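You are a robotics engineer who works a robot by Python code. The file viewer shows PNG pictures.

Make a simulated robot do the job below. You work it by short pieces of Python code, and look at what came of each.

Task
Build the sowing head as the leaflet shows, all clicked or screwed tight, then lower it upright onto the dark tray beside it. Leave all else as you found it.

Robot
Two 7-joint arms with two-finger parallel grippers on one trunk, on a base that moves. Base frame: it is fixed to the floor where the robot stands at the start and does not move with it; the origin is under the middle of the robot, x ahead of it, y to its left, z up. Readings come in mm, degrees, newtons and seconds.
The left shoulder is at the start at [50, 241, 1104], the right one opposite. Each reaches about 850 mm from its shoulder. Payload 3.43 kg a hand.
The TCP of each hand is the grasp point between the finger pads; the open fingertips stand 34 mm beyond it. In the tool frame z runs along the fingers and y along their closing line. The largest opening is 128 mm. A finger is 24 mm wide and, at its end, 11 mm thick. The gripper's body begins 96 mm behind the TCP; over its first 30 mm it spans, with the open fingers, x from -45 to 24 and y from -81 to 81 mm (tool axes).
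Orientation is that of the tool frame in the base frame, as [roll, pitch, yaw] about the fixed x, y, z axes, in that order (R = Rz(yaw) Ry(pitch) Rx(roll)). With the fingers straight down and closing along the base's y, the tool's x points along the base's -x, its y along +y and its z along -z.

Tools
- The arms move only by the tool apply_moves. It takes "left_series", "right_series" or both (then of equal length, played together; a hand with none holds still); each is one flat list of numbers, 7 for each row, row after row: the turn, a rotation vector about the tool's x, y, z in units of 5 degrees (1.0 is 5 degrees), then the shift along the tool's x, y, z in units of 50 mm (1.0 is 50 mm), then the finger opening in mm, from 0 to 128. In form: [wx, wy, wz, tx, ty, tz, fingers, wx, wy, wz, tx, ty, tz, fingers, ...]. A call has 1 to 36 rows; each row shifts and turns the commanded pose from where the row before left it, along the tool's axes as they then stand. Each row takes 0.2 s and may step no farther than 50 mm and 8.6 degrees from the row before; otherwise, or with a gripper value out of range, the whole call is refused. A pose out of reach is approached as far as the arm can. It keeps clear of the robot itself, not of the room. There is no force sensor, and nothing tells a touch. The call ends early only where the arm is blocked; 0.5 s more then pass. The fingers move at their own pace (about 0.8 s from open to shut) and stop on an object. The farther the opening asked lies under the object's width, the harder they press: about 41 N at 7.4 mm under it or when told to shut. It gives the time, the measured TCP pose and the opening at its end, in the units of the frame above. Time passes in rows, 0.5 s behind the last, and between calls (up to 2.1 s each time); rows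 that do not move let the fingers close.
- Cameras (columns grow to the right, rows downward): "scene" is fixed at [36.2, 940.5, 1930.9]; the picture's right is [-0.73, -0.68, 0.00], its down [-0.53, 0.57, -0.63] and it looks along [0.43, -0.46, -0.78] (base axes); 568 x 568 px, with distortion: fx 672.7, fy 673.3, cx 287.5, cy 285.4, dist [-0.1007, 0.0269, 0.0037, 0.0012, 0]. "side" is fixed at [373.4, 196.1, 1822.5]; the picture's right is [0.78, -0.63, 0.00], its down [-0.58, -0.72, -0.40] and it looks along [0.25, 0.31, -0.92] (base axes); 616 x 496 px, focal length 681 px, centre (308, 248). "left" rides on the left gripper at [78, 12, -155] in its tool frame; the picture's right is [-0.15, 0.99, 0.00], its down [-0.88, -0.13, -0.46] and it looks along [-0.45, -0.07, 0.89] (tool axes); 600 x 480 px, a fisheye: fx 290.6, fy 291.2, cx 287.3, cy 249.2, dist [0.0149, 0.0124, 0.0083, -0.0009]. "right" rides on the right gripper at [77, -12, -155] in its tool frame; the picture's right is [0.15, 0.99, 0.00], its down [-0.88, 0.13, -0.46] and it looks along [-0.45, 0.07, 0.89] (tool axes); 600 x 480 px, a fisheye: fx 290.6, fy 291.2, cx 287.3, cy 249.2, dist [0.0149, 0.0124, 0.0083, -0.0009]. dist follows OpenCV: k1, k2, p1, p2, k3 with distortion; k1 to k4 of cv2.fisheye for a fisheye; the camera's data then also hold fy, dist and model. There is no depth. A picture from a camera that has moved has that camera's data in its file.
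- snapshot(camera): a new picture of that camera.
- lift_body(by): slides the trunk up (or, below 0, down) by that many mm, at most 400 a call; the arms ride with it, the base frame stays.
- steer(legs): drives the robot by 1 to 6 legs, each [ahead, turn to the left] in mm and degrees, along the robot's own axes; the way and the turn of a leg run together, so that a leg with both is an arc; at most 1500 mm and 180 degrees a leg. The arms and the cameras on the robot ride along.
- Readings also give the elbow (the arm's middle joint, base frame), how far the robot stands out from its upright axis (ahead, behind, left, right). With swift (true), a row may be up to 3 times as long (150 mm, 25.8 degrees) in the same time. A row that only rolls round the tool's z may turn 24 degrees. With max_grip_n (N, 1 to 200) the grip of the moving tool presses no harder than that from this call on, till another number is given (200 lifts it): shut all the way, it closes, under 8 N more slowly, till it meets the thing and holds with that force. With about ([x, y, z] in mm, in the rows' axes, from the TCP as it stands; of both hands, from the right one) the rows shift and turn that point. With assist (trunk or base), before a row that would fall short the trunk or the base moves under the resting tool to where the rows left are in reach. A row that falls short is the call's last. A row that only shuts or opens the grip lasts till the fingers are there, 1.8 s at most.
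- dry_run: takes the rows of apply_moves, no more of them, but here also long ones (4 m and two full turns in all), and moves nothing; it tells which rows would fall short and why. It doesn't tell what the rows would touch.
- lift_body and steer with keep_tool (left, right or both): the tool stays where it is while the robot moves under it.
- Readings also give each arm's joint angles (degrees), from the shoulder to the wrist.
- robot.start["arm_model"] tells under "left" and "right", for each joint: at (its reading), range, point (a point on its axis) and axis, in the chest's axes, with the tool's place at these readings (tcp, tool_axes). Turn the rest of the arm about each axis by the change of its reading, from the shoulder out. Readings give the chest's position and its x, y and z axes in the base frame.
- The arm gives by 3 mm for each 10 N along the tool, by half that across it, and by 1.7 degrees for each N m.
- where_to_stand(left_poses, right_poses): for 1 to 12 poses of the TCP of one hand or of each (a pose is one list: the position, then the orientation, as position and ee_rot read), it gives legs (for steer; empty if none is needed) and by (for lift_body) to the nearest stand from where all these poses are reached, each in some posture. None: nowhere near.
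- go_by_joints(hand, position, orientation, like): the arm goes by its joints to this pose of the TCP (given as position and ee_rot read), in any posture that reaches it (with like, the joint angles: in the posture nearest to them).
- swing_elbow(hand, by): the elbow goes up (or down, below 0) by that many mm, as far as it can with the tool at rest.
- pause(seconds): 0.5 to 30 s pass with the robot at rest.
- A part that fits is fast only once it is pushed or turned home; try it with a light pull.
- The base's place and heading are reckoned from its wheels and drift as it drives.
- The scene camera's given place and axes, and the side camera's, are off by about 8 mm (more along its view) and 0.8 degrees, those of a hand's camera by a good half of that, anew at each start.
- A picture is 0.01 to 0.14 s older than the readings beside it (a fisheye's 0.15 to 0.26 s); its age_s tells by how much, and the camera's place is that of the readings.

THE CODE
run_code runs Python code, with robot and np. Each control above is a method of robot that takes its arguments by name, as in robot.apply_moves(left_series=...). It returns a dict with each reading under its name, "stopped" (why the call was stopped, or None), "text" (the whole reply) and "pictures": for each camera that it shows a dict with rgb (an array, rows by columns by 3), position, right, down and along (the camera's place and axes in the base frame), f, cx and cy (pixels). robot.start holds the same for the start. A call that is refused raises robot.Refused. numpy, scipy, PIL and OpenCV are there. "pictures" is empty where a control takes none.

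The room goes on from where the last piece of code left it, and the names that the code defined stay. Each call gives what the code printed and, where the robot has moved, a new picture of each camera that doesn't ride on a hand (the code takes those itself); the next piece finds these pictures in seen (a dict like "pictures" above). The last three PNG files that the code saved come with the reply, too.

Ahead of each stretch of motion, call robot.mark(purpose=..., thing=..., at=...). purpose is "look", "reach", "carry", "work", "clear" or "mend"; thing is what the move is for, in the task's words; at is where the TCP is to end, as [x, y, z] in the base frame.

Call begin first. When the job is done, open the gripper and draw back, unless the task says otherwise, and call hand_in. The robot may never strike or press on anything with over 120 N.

Request:
begin()

```text
The code runs in /workdir/runs/start0.
clock: 0.0
left_position: [211.8, 307.2, 1103.6]
left_ee_rot: [180.0, 0.0, 180.0]
left_gripper_width: 128.2
left_joint angles: [22.5, 118.6, 23.7, 130.1, -37.2, 103.4, -132.9]
left_elbow: [8.3, 509.5, 1253.7]
right_position: [367.2, 64.0, 1039.4]
right_ee_rot: [180.0, 0.2, 179.9]
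right_gripper_width: 127.9
right_joint angles: [99.8, -1.3, -68.7, 86.4, -81.0, 111.4, -88.7]
right_elbow: [354.8, -214.6, 1164.0]
trunk travel left (down, up): [-275.0, 126.0]
robot x, y, heading: [0.5, 1.0, 0.3]
stands out: [419.0, 280.0, 583.0, 297.0]
chest position: [-1.0, 1.0, 1102.6]
chest axes: [[1.0, 0.0, 0.0], [0.0, 1.0, 0.0], [0.0, 0.0, 1.0]]
at 0 s; pictures: scene, side
```

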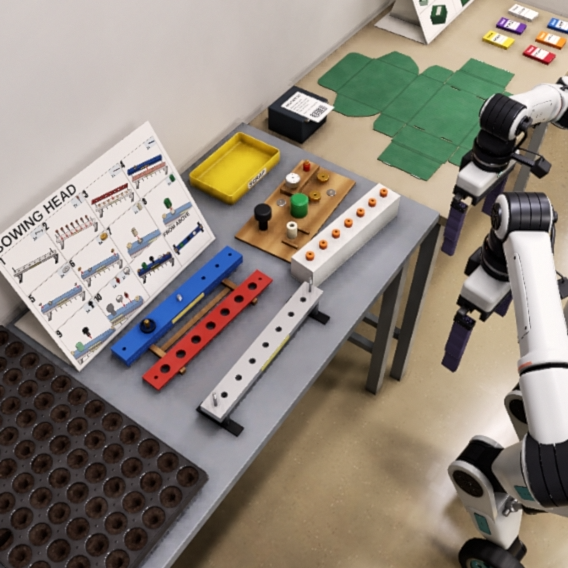

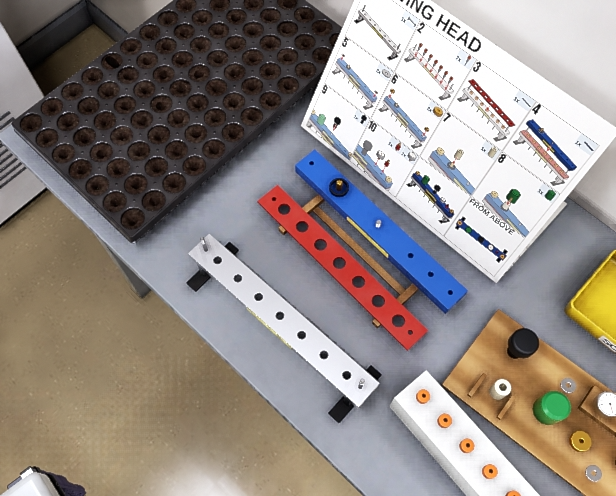

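```python
import numpy as np, cv2
from PIL import Image
print(robot.start.keys())
print(robot.start['arm_model'])
P=robot.start['pictures']
for k,v in P.items():
    print(k,{a:(b if a!='rgb' else b.shape) for a,b in v.items()})
def save(img,name,box=None,s=1):
    im=Image.fromarray(img)
    if box: im=im.crop(box)
    if s!=1: im=im.resize((int(im.width*s),int(im.height*s)),Image.LANCZOS)
    im.save(name)
save(P['side']['rgb'],'a.png',(290,0,616,300),4)
save(P['scene']['rgb'],'b.png',(0,110,240,380),5)
r=robot.snapshot(camera='left'); print(r['text']); L0=r['pictures']['left']
r=robot.snapshot(camera='right'); R0=r['pictures']['right']
save(np.hstack([L0['rgb'],R0['rgb']]),'c.png')
```

```text
dict_keys(['stopped', 'text', 'clock', 'left_position', 'left_ee_rot', 'left_gripper_width', 'left_joint angles', 'left_elbow', 'right_position', 'right_ee_rot', 'right_gripper_width', 'right_joint angles', 'right_elbow', 'trunk travel left (down, up)', 'robot x, y, heading', 'stands out', 'chest position', 'chest axes', 'pictures', 'arm_model'])
{'left': {'at': [22.49, 118.64, 23.72, 130.14, -37.22, 103.38, -132.89], 'range': [[-66.0, 170.0], [-23.0, 147.0], [-147.0, 147.0], [2.0, 144.0], [-164.0, 164.0], [-115.0, 115.0], [-172.0, 172.0]], 'point': [[50.0, 176.7, 0.0], [50.0, 241.1, 0.0], [32.9, 322.8, 41.2], [7.4, 509.4, 150.8], [77.3, 451.8, 188.5], [212.2, 306.3, 235.8], [212.2, 306.3, 180.8]], 'axis': [[0.0, -1.0, 0.0], [0.924, 0.0, 0.3825], [0.1833, -0.8776, -0.4429], [0.6791, 0.4388, -0.5885], [-0.6616, 0.7132, -0.2316], [0.7332, 0.6801, 0.0], [-0.0001, 0.0002, 1.0]], 'slides': [False, False, False, False, False, False, False], 'tcp': [212.2, 306.3, -0.2], 'tool_axes': [[-1.0, 0.0007, -0.0001], [0.0007, 1.0, -0.0002], [0.0001, -0.0002, -1.0]]}, 'right': {'at': [99.79, -1.34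, -68.67, 86.39, -80.98, 111.37, -88.71], 'range': [[-66.0, 170.0], [-23.0, 147.0], [-147.0, 147.0], [2.0, 144.0], [-164.0, 164.0], [-115.0, 115.0], [-172.0, 172.0]], 'point': [[50.0, -176.8, 0.0], [50.0, -241.2, 0.0], [141.6, -239.0, 15.8], [353.7, -215.3, 59.8], [371.5, -126.6, 97.7], [367.2, 63.3, 172.2], [367.2, 63.3, 117.2]], 'axis': [[0.0, -1.0, 0.0], [0.17, 0.0, -0.9854], [0.9852, 0.0234, 0.17], [-0.15, -0.3637, 0.9194], [-0.0211, 0.9309, 0.3648], [-0.9998, -0.0221, -0.0013], [0.0013, 0.0004, -1.0]], 'slides': [False, False, False, False, False, False, False], 'tcp': [367.5, 63.4, -63.8], 'tool_axes': [[-1.0, 0.0004, -0.0013], [0.0004, 1.0, 0.0004], [0.0013, 0.0004, -1.0]]}}
scene {'position': array([  36.2,  940.5, 1930.9]), 'right': array([-0.7294, -0.6841,  0.    ]), 'down': array([-0.5333,  0.5686, -0.6263]), 'along': array([ 0.4284, -0.4568, -0.7796]), 'f': 672.7, 'cx': 287.5, 'cy': 285.4, 'fy': 673.3, 'dist': array([-0.1007,  0.0269,  0.0037,  0.0012,  0.    ]), 'model': 'radial', 'age_s': 0.022, 'rgb': (568, 568, 3)}
right {'position': array([ 288.5,   52.3, 1195. ]), 'right': array([-1.454e-01,  9.894e-01,  6.000e-04]), 'down': array([0.8803, 0.1292, 0.4564]), 'along': array([ 0.4515,  0.0668, -0.8897]), 'f': 290.6, 'cx': 287.3, 'cy': 249.2, 'fy': 291.2, 'dist': array([ 0.0149,  0.0124,  0.0083, -0.0009]), 'model': 'fisheye', 'age_s': 0.211, 'rgb': (480, 600, 3)}
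left {'position': array([ 134. ,  319.7, 1258.7]), 'right': array([1.478e-01, 9.890e-01, 4.000e-04]), 'down': array([ 0.8809, -0.1318,  0.4545]), 'along': array([ 0.4495, -0.0668, -0.8908]), 'f': 290.6, 'cx': 287.3, 'cy': 249.2, 'fy': 291.2, 'dist': array([ 0.0149,  0.0124,  0.0083, -0.0009]), 'model': 'fisheye', 'age_s': 0.225, 'rgb': (480, 600, 3)}
side {'position': array([ 373.4,  196.1, 1822.5]), 'right': array([ 0.7791, -0.6269,  0.    ]), 'down': array([-0.5756, -0.7154, -0.3961]), 'along': array([ 0.2483,  0.3086, -0.9182]), 'f': 681.4, 'cx': 308.0, 'cy': 248.0, 'age_s': 0.048, 'rgb': (496, 616, 3)}
taken
at 0 s; pictures: a.png, b.png, c.png
```

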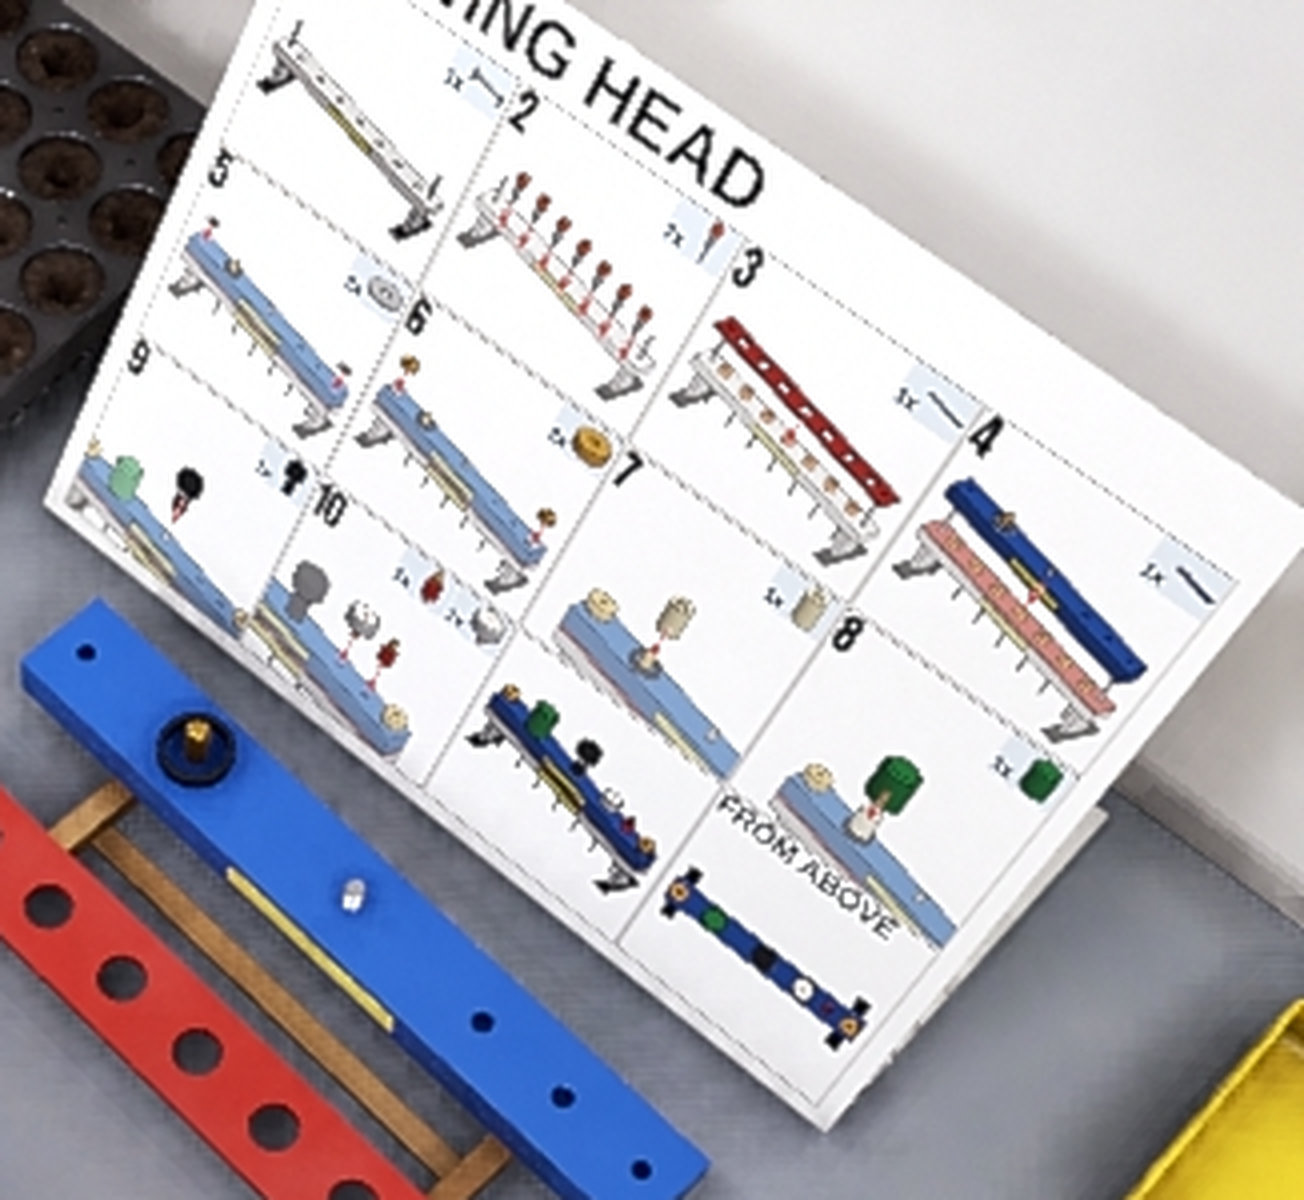

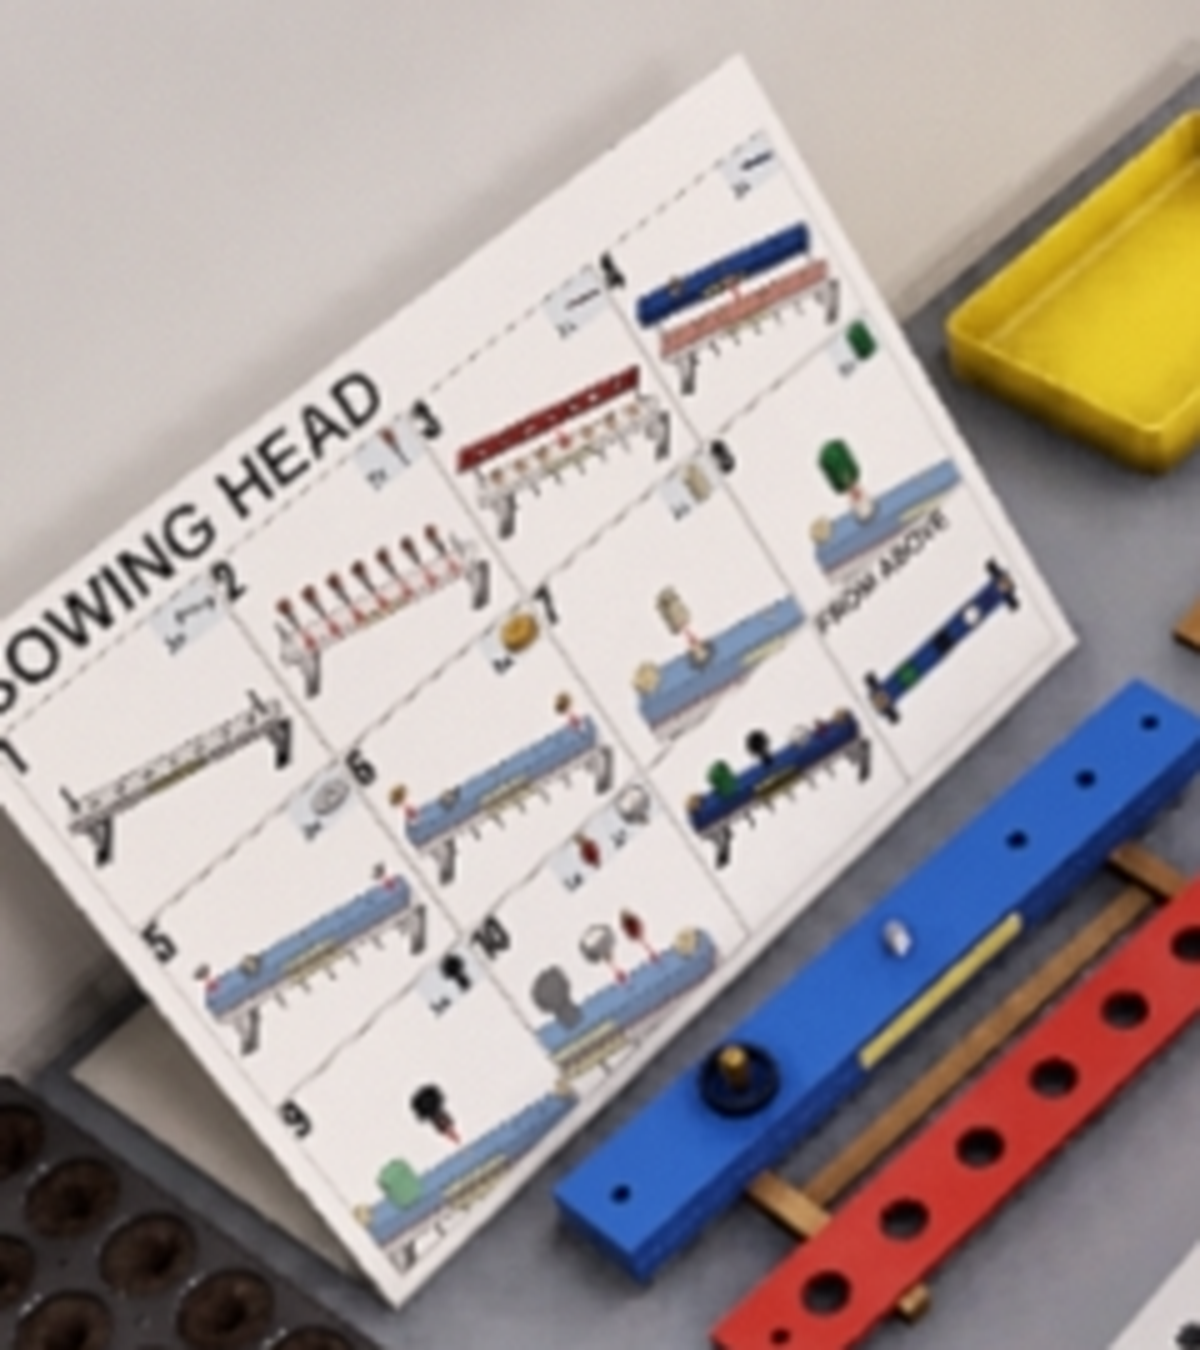

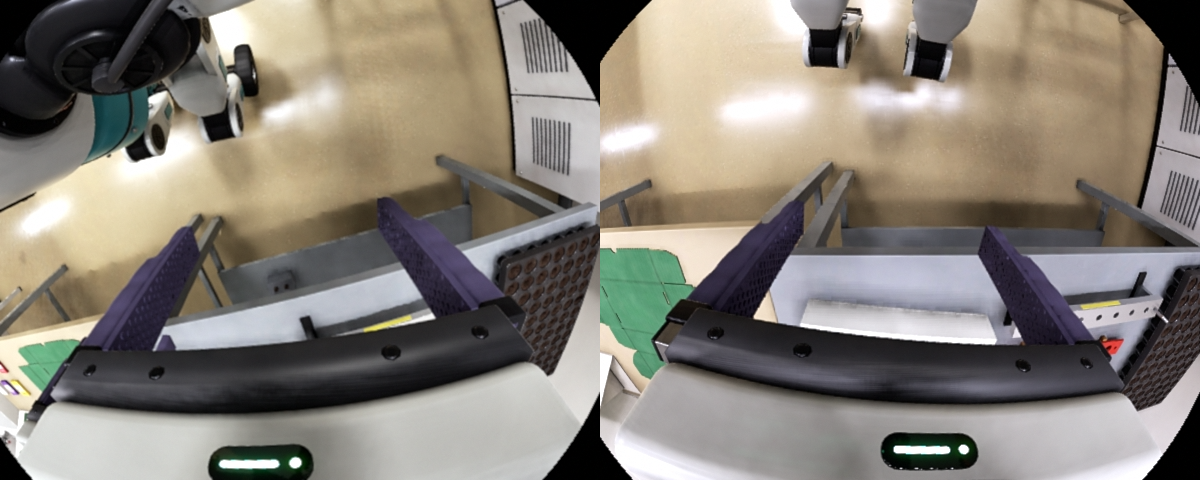

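```python
S0=P['scene']; D0=P['side']
save(S0['rgb'],'a.png',(180,120,420,310),5)
save(D0['rgb'],'b.png',(380,280,616,496),5)
save(D0['rgb'],'c.png',(170,140,480,440),4)
```

```text
at 0 s; pictures: a.png, b.png, c.png
```

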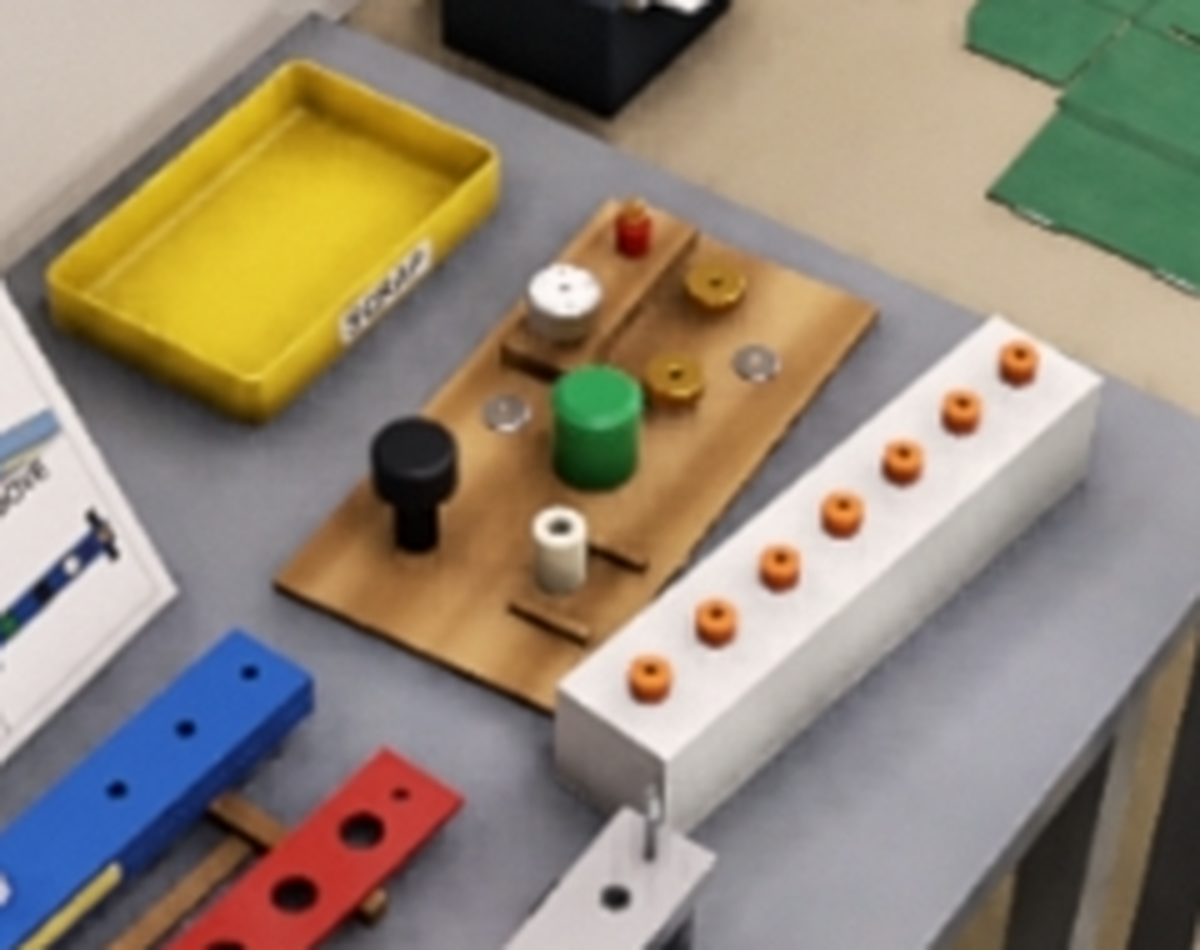

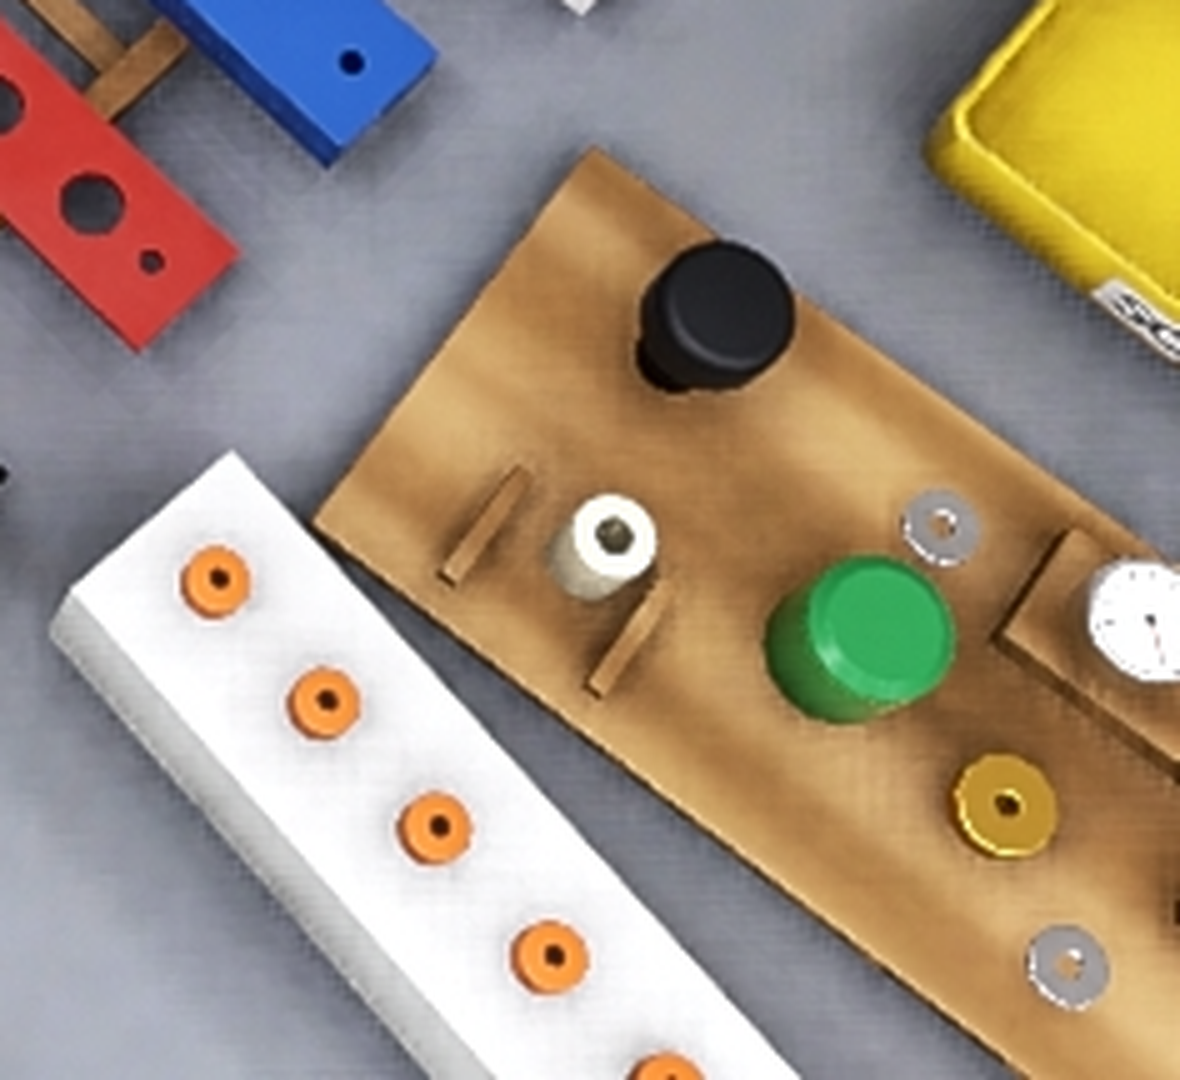

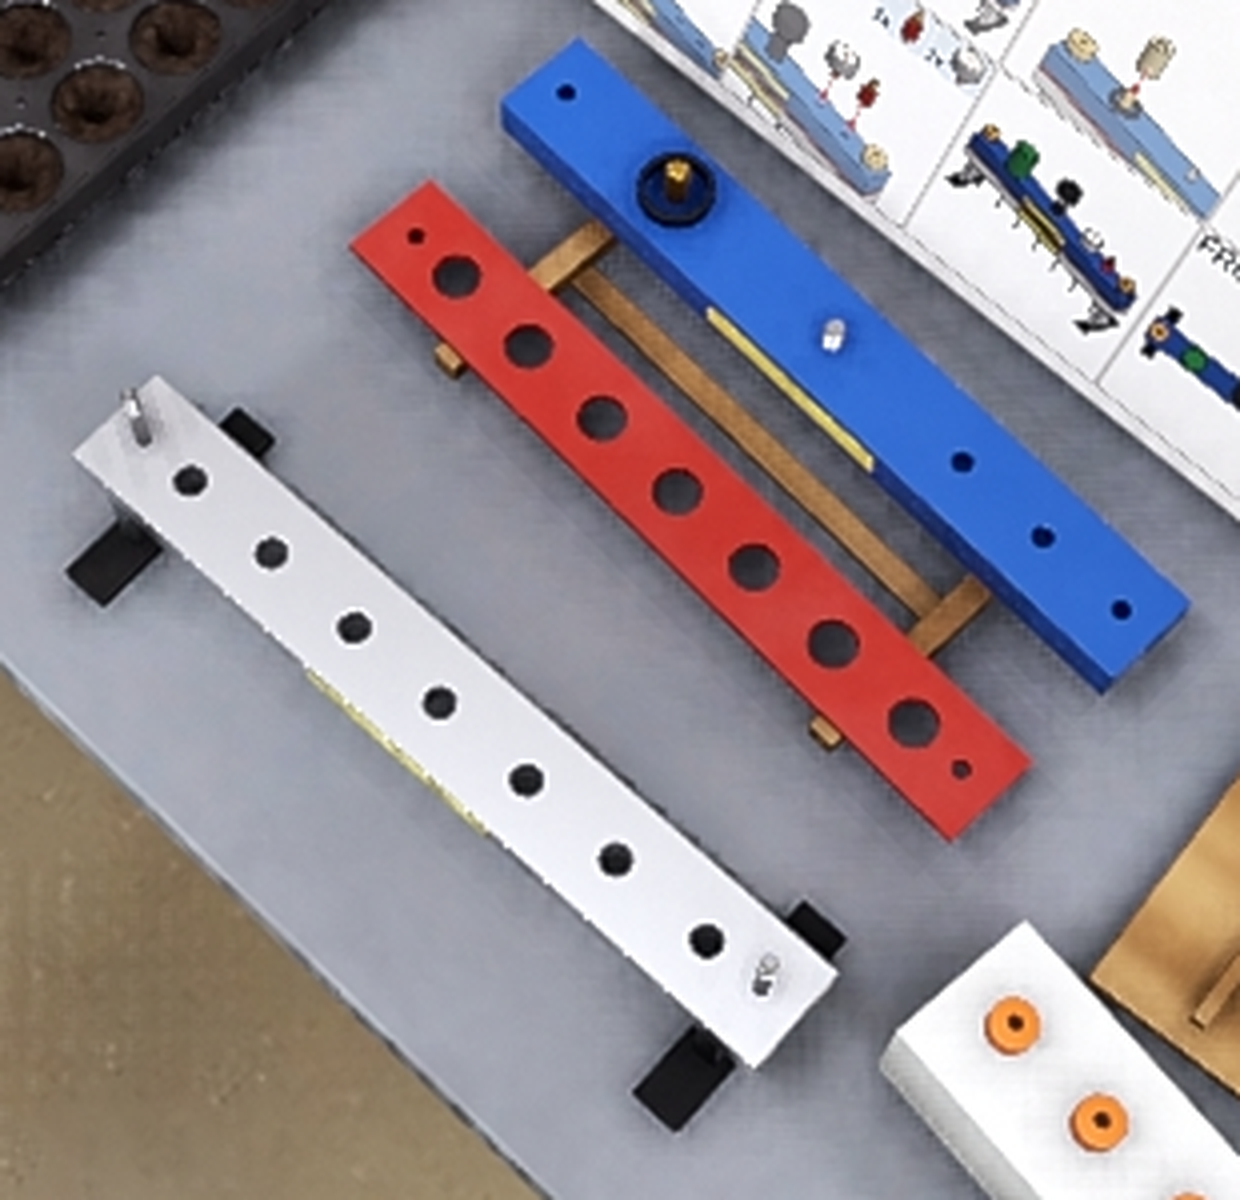

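```python
from scipy.spatial.transform import Rotation as Rot
from scipy.optimize import least_squares
np.set_printoptions(precision=1,suppress=True,linewidth=160)
def Kof(c): return np.array([[c['f'],0,c['cx']],[0,c.get('fy',c['f']),c['cy']],[0,0,1.]])
def Rof(c):
    M=np.array([c['right'],c['down'],c['along']],float).T
    u,s,vt=np.linalg.svd(M); return u@vt
def norm_pts(c,px):
    px=np.array(px,float).reshape(-1,1,2); K=Kof(c); m=c.get('model')
    if m=='fisheye':
        x=(px[:,0,0]-K[0,2])/K[0,0]; y=(px[:,0,1]-K[1,2])/K[1,1]
        rd=np.hypot(x,y); th=rd.copy(); k=c['dist']
        for _ in range(15):
            t2=th*th
            f=th*(1+k[0]*t2+k[1]*t2**2+k[2]*t2**3+k[3]*t2**4)-rd
            df=1+3*k[0]*t2+5*k[1]*t2**2+7*k[2]*t2**3+9*k[3]*t2**4
            th-=f/df
        s=np.sin(th)/np.maximum(rd,1e-12)
        return np.stack([x*s,y*s,np.cos(th)],1)
    if m=='radial':
        n=cv2.undistortPointsIter(px,K,np.array(c['dist'],float),None,None,(3,50,1e-10))[:,0]
    else: n=(px[:,0]-K[:2,2])/np.array([K[0,0],K[1,1]])
    d=np.c_[n,np.ones(len(n))]; return d/np.linalg.norm(d,axis=1)[:,None]
def rays(c,px): return norm_pts(c,px)@Rof(c).T
def projc(c,Q):
    K=Kof(c); m=c.get('model')
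    if m=='fisheye':
        r=np.hypot(Q[:,0],Q[:,1]); th=np.arctan2(r,Q[:,2]); k=c['dist']; t2=th*th
        rd=th*(1+k[0]*t2+k[1]*t2**2+k[2]*t2**3+k[3]*t2**4); s=rd/np.maximum(r,1e-12)
        return np.stack([K[0,0]*Q[:,0]*s+K[0,2],K[1,1]*Q[:,1]*s+K[1,2]],1)
    x=Q[:,0]/Q[:,2]; y=Q[:,1]/Q[:,2]
    if m=='radial':
        k1,k2,p1,p2,k3=c['dist']; r2=x*x+y*y; g=1+k1*r2+k2*r2*r2+k3*r2**3
        x,y=x*g+2*p1*x*y+p2*(r2+2*x*x), y*g+p1*(r2+2*y*y)+2*p2*x*y
    return np.stack([K[0,0]*x+K[0,2],K[1,1]*y+K[1,2]],1)
def proj(c,X):
    X=np.array(X,float).reshape(-1,3); return projc(c,(X-c['position'])@Rof(c))
def onz(c,px,z):
    d=rays(c,px); p=np.array(c['position']); t=(z-p[2])/d[:,2]; return p+d*t[:,None]
def tri(obs):
    A=np.zeros((3,3)); b=np.zeros(3)
    for c,px in obs:
        d=rays(c,px)[0]; M=np.eye(3)-np.outer(d,d); A+=M; b+=M@c['position']
    X=np.linalg.solve(A,b)
    e=[np.linalg.norm(np.cross(X-c['position'],rays(c,px)[0])) for c,px in obs]
    return X,np.array(e)
save(S0['rgb'],'a.png',(100,235,340,445),5)
# leaflet corners
def up(px,box,s): return (np.array(px,float)+0.5)/s-0.5+np.array(box[:2])
bS=(0,110);bD=(290,0)
for n,a,b in [('BL',(398,1306),(45,508)),('BR',(1078,643),(828,1130))]:
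    print(n,tri([(S0,up(a,bS,5)),(D0,up(b,bD,4))]))
bS=(180,120);bD=(380,280)
for n,a,b in [('noz1',(650,671),(219,579)),('noz2',(716,614),(327,700)),('noz3',(780,560),(439,826)),('noz4',(843,505),(554,956)),('filter',(560,527),(614,535)),('knob',(415,452),(728,305)),('cap',(597,393),(884,625)),('w1',(507,411),(942,525)),('w2',(757,363),(1068,965)),('nut1',(675,374),(1007,803)),('gauge',(565,288),(1151,621)),('boardc',(276,581),(596,148)),('bluehole',(249,672),(351,62)),('redhole',(401,794),(151,261))]:
    print(n,tri([(S0,up(a,bS,5)),(D0,up(b,bD,5))]))
```

```text
BL (array([783.8, 720.6, 826.4]), array([7.6, 7.6]))
BR (array([843.9, 304.6, 826.9]), array([8.3, 8.3]))
noz1 (array([616.8, 243.5, 900.6]), array([9., 9.]))
noz2 (array([617.3, 201.9, 901.5]), array([9.2, 9.2]))
noz3 (array([618.1, 159.9, 901.1]), array([9.4, 9.4]))
noz4 (array([618.4, 118.1, 902.7]), array([9.6, 9.6]))
filter (array([721.4, 184.5, 865.2]), array([9.4, 9.4]))
knob (array([785.2, 210.4, 886.6]), array([8.8, 8.8]))
cap (array([757.9, 120.5, 877. ]), array([9.8, 9.8]))
w1 (array([808.8, 126.2, 835.8]), array([9.8, 9.8]))
w2 (array([745.3,  21.3, 835.8]), array([10.2, 10.2]))
nut1 (array([760.5,  62.9, 847.3]), array([10.2, 10.2]))
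gauge (array([819.7,  74.3, 870.8]), array([10.4, 10.4]))
boardc (array([814.3, 271.2, 829.8]), array([9.1, 9.1]))
bluehole (array([762.8, 334.2, 860.7]), array([9., 9.]))
redhole (array([679.1, 328.1, 844.5]), array([8.7, 8.7]))
at 0 s; pictures: a.png
```

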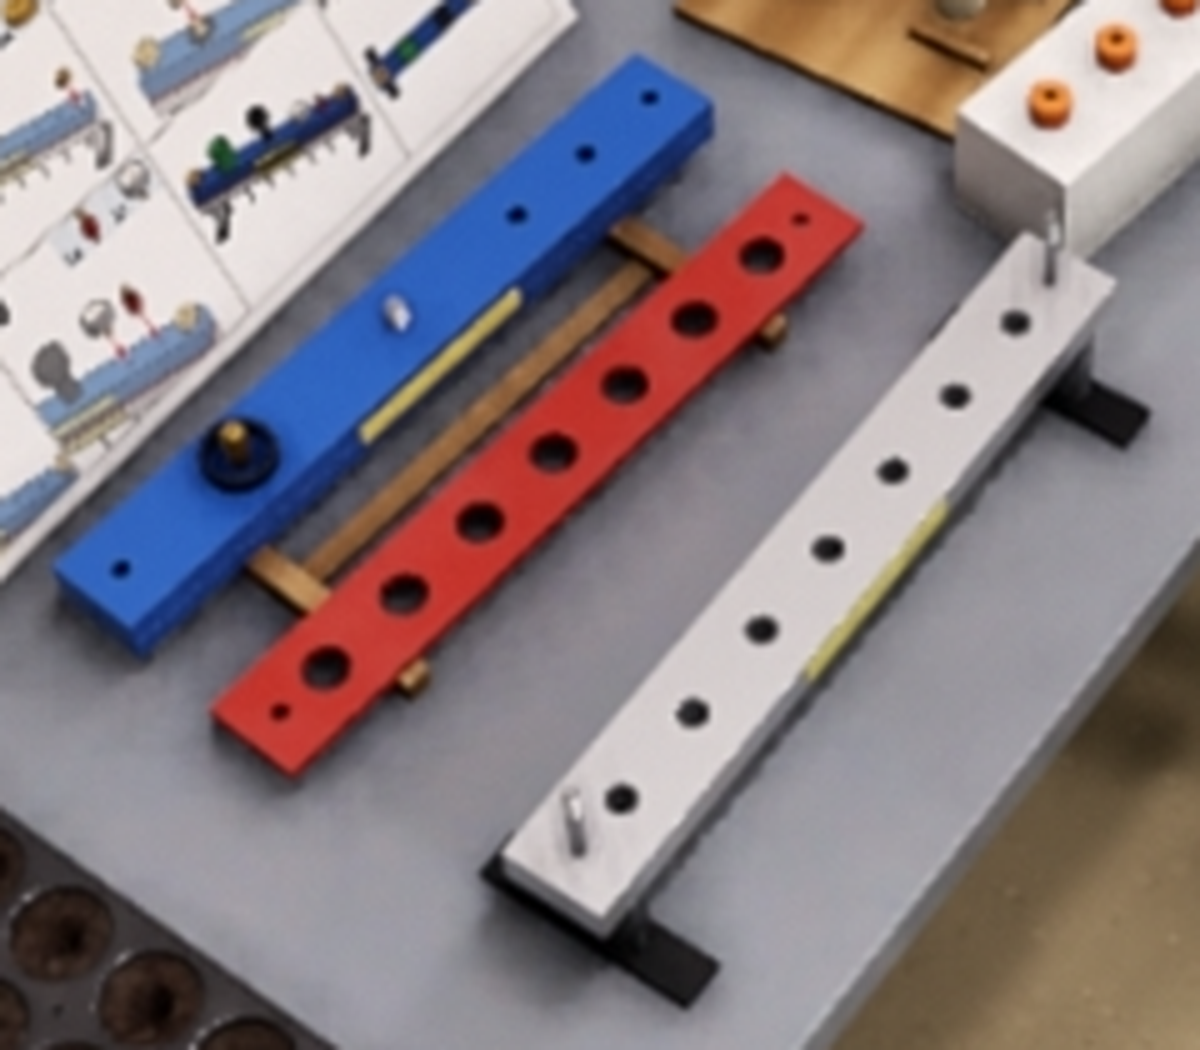

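```python
def undist(c,px):
    n=norm_pts(c,px); return n[:,:2]/n[:,2:]
def rectify(c,src,dst,size):
    H,_=cv2.findHomography(np.array(dst,float),undist(c,src))
    u,v=np.meshgrid(np.arange(size[0]),np.arange(size[1]))
    q=np.stack([u.ravel(),v.ravel(),np.ones(u.size)],1)@H.T
    q=q/q[:,2:]
    m=projc(c,q).astype(np.float32)
    return cv2.remap(c['rgb'],m[:,0].reshape(u.shape),m[:,1].reshape(u.shape),cv2.INTER_LANCZOS4)
# grid points
srcD=up([(45,508),(828,1130),(1238,582),(517,85)],(290,0),4)
srcS=up([(398,1306),(1078,643),(762,130),(215,565)],(0,110),5)
dst=[(20,1180),(1700,1180),(1670,170),(450,170)]
a=rectify(D0,srcD,dst,(1740,1220)); b=rectify(S0,srcS,dst,(1740,1220))
save(a,'a.png'); save(b,'b.png')
```

```text
at 0 s; pictures: a.png, b.png
```

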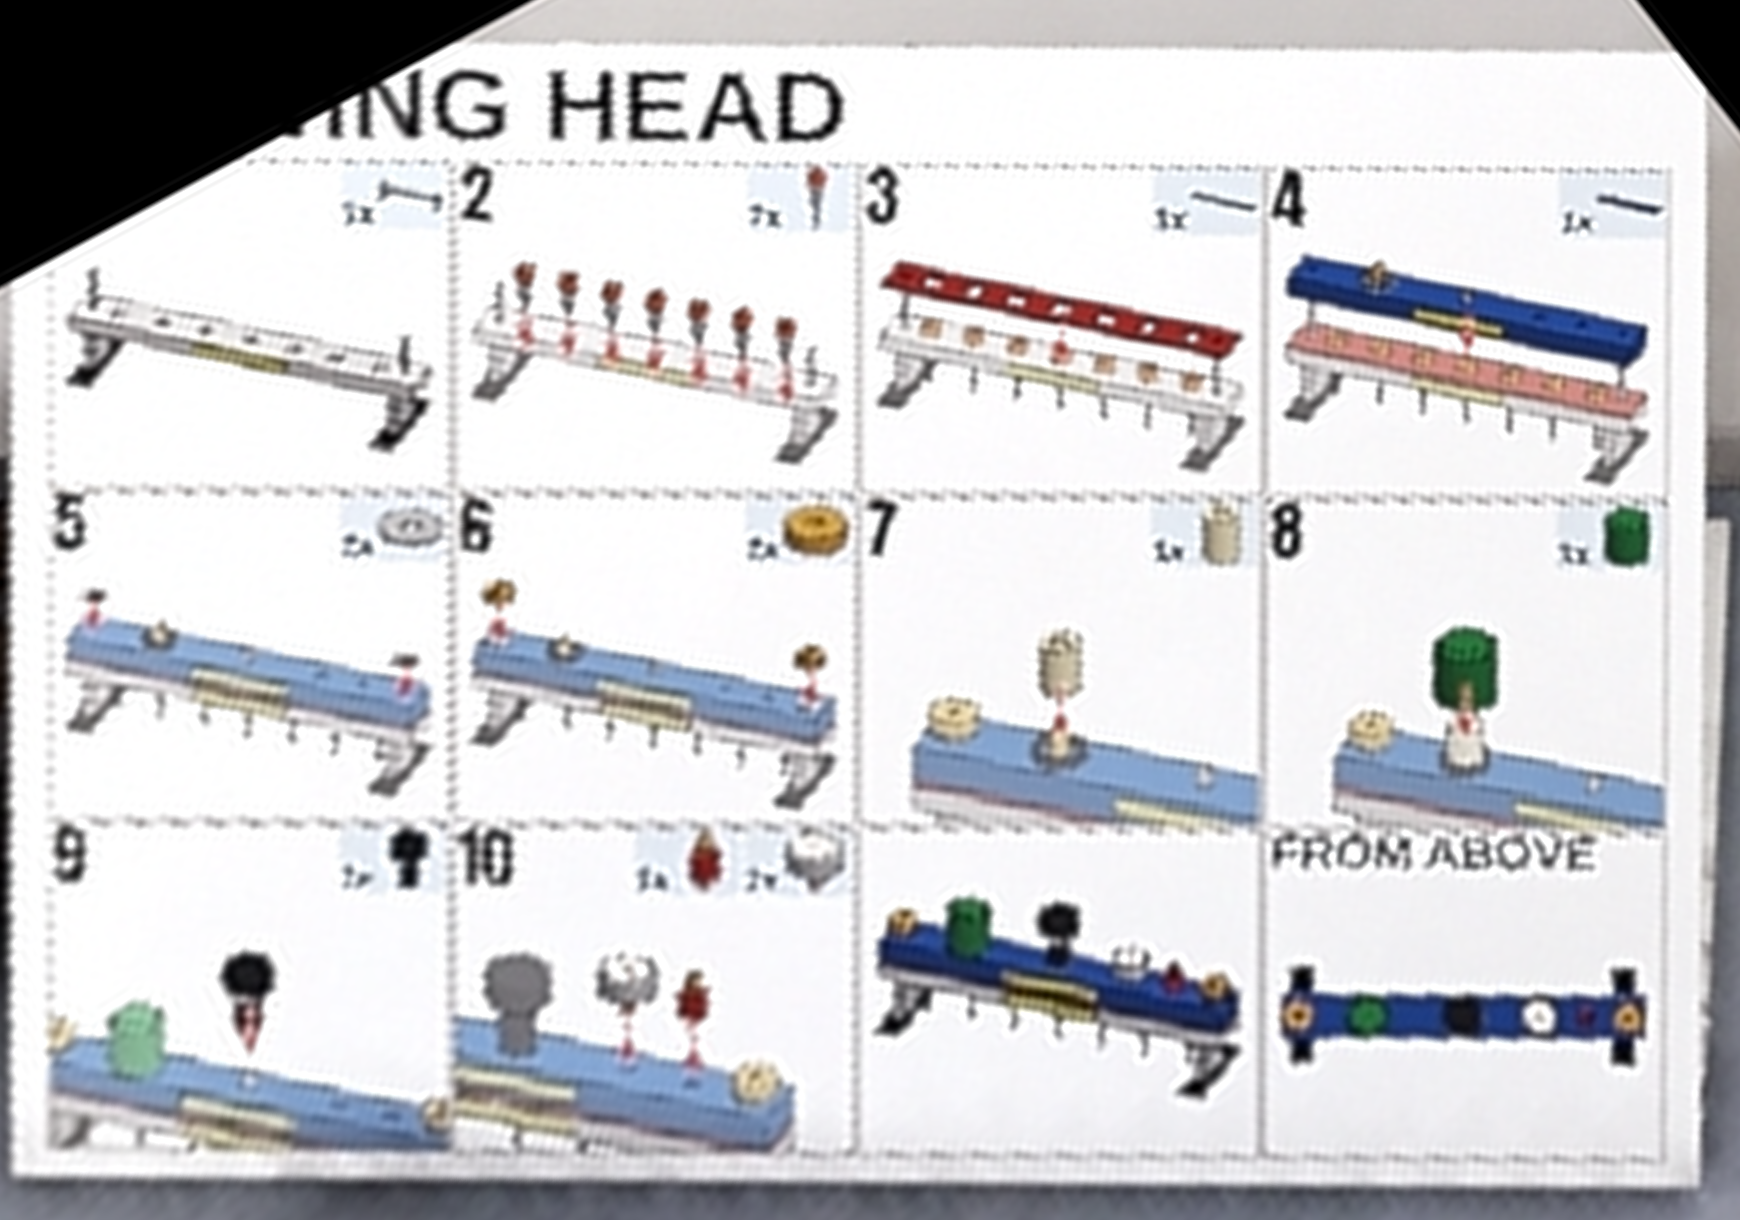

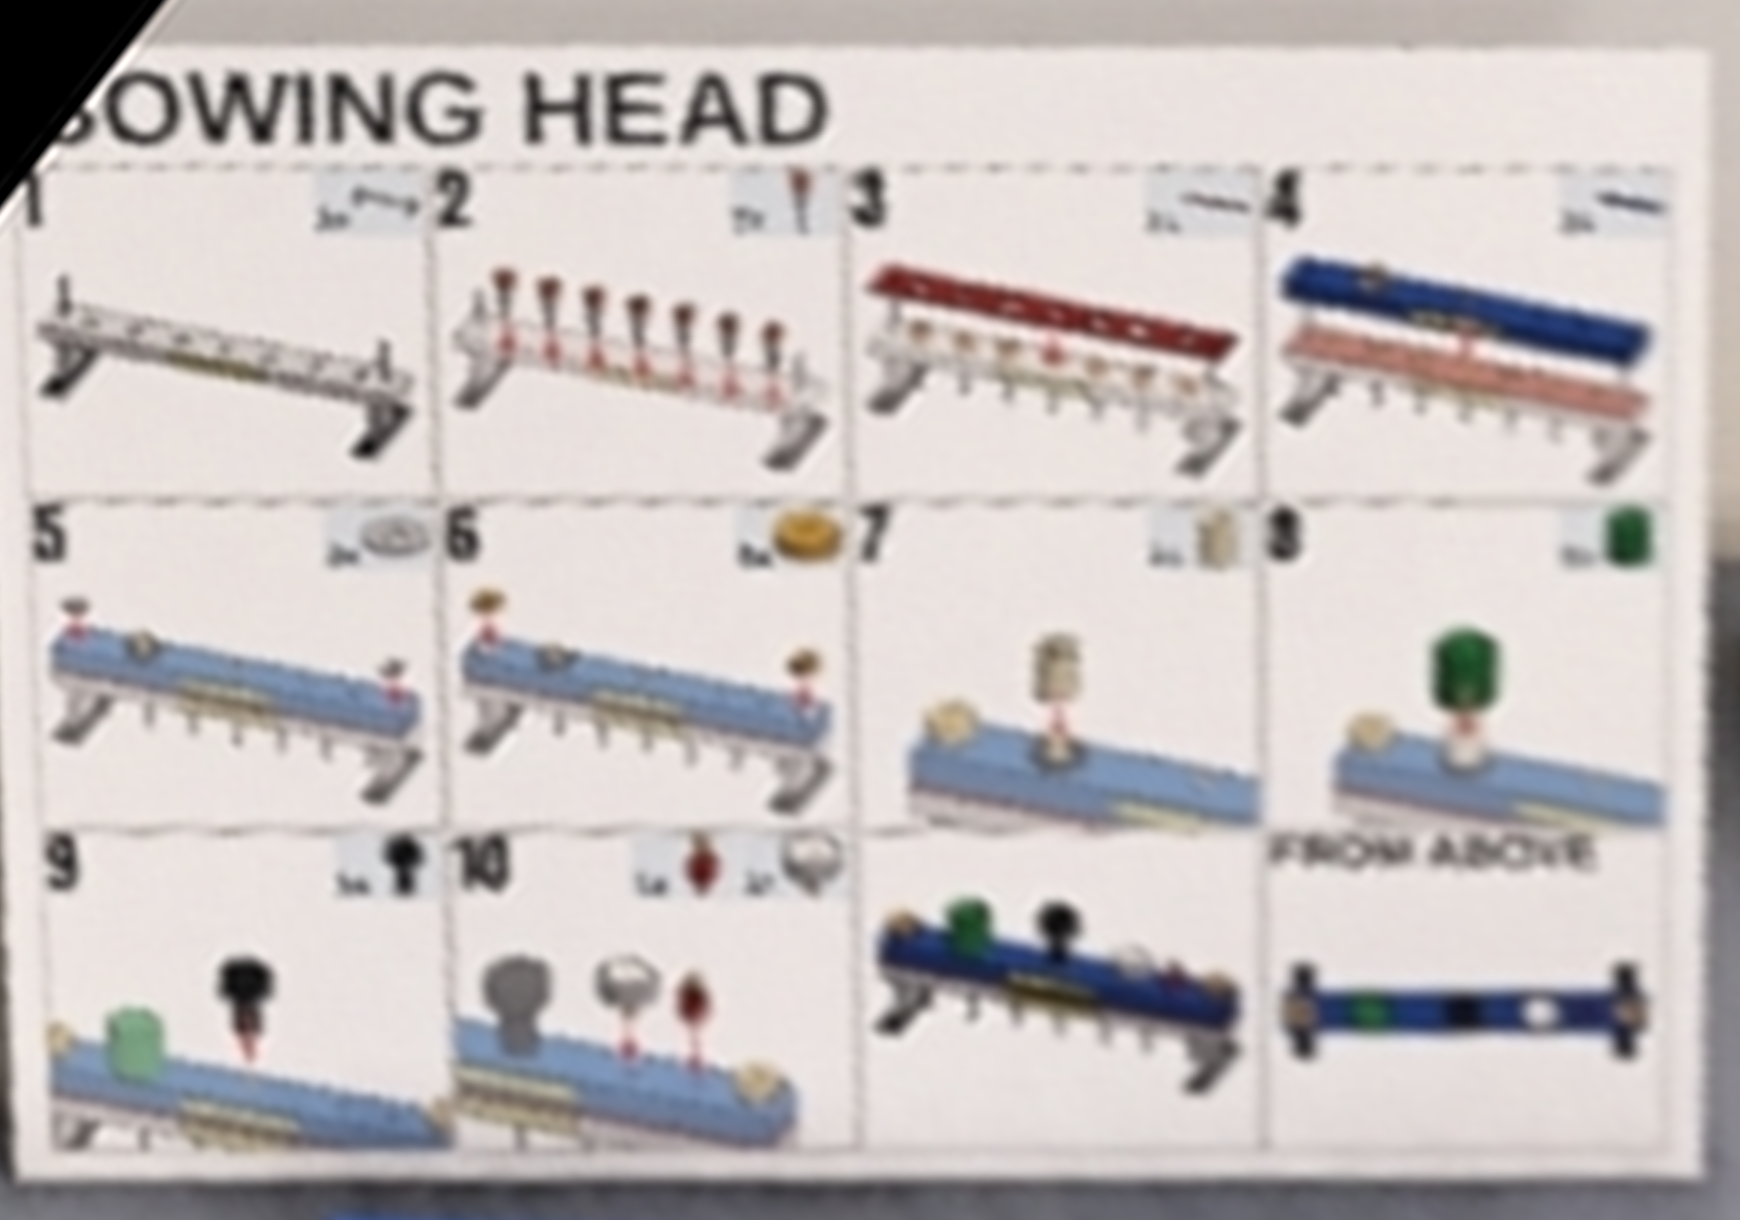

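```python
bS=(100,235);bD=(170,140)
hS=[(621,799),(692,713),(761,629),(828,548),(893,470),(955,396),(1015,322)]
hD=[(190,480),(271,552),(354,627),(439,702),(526,779),(615,859),(706,941)]
for a,b in zip(hS,hD): print(tri([(S0,up(a,bS,5)),(D0,up(b,bD,4))]))
for n,a,b in [('redL',(280,712),(416,236)),('blueL',(121,569),(566,92)),('foot',(688,1007),(67,572))]:
    print(n,tri([(S0,up(a,bS,5)),(D0,up(b,bD,4))]))
print('edge side',onz(D0,[(0,128),(130,243),(170,305),(360,496)],825))
print('edge scene',onz(S0,[(168,568),(260,438),(440,214),(245,124)],825))
print('tray side',onz(D0,[(12,122),(133,238),(338,20)],865))
print('tray scene',onz(S0,[(208,474),(3,325),(135,568)],865))
print('cabinet',onz(L0,[(515,150),(497,10),(560,205)],0))
print('legs', onz(R0,[(230,163),(250,172),(481,182)],0))
save(R0['rgb'],'a.png',None,2); save(L0['rgb'],'b.png',None,2); save(S0['rgb'],'c.png',(284,200,568,568),3)
def poseD(x,y,z,yaw=180): return [x,y,z,180,0,yaw]
rp=[poseD(617,-10,920),poseD(830,20,880),poseD(820,74,880),poseD(785,210,900),poseD(540,640,960),poseD(570,310,960),poseD(745,21,870)]
lp=[poseD(740,500,890),poseD(550,480,900)]
print(robot.where_to_stand(left_poses=lp,right_poses=rp))
```

```text
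(array([516. , 583.7, 887.5]), array([7.1, 7.1]))
(array([522.6, 541.9, 887.5]), array([7.3, 7.3]))
(array([529.2, 499.8, 887.6]), array([7.8, 7.8]))
(array([535.8, 457.8, 888.1]), array([7.9, 7.9]))
(array([542.3, 415.9, 888.5]), array([7.9, 7.9]))
(array([549. , 374. , 887.7]), array([8.2, 8.2]))
(array([555.5, 332. , 888.4]), array([8.7, 8.7]))
redL (array([656.4, 631.6, 843. ]), array([7.2, 7.2]))
blueL (array([739.5, 638. , 860.1]), array([7.2, 7.2]))
foot (array([464.4, 605.8, 829.9]), array([7., 7.]))
edge side [[ 370.5 1040.2  825. ]
 [ 426.8  716.6  825. ]
 [ 417.8  590.   825. ]
 [ 465.7  196.5  825. ]]
edge scene [[ 388.1  844.9  825. ]
 [ 440.7  581.3  825. ]
 [ 531.4 -105.   825. ]
 [1099.6  -29.2  825. ]]
tray side [[ 391.9 1004.3  865. ]
 [ 432.9  699.9  865. ]
 [ 952.5  830.3  865. ]]
tray scene [[443.2 700.8 865. ]
 [964.7 773.2 865. ]
 [412.3 884.  865. ]]
cabinet [[ 375.8 1472.5    0. ]
 [-318.7 1373.6    0. ]
 [ 716.3 1926.1    0. ]]
legs [[ 531.8 -152.1    0. ]
 [ 560.3  -64.3    0. ]
 [ 400.3 1012.4    0. ]]
{'stopped': None, 'text': 'legs: None\nby: None', 'legs': None, 'by': None, 'pictures': {}}
at 0 s; pictures: scene, side, a.png, b.png, c.png
```

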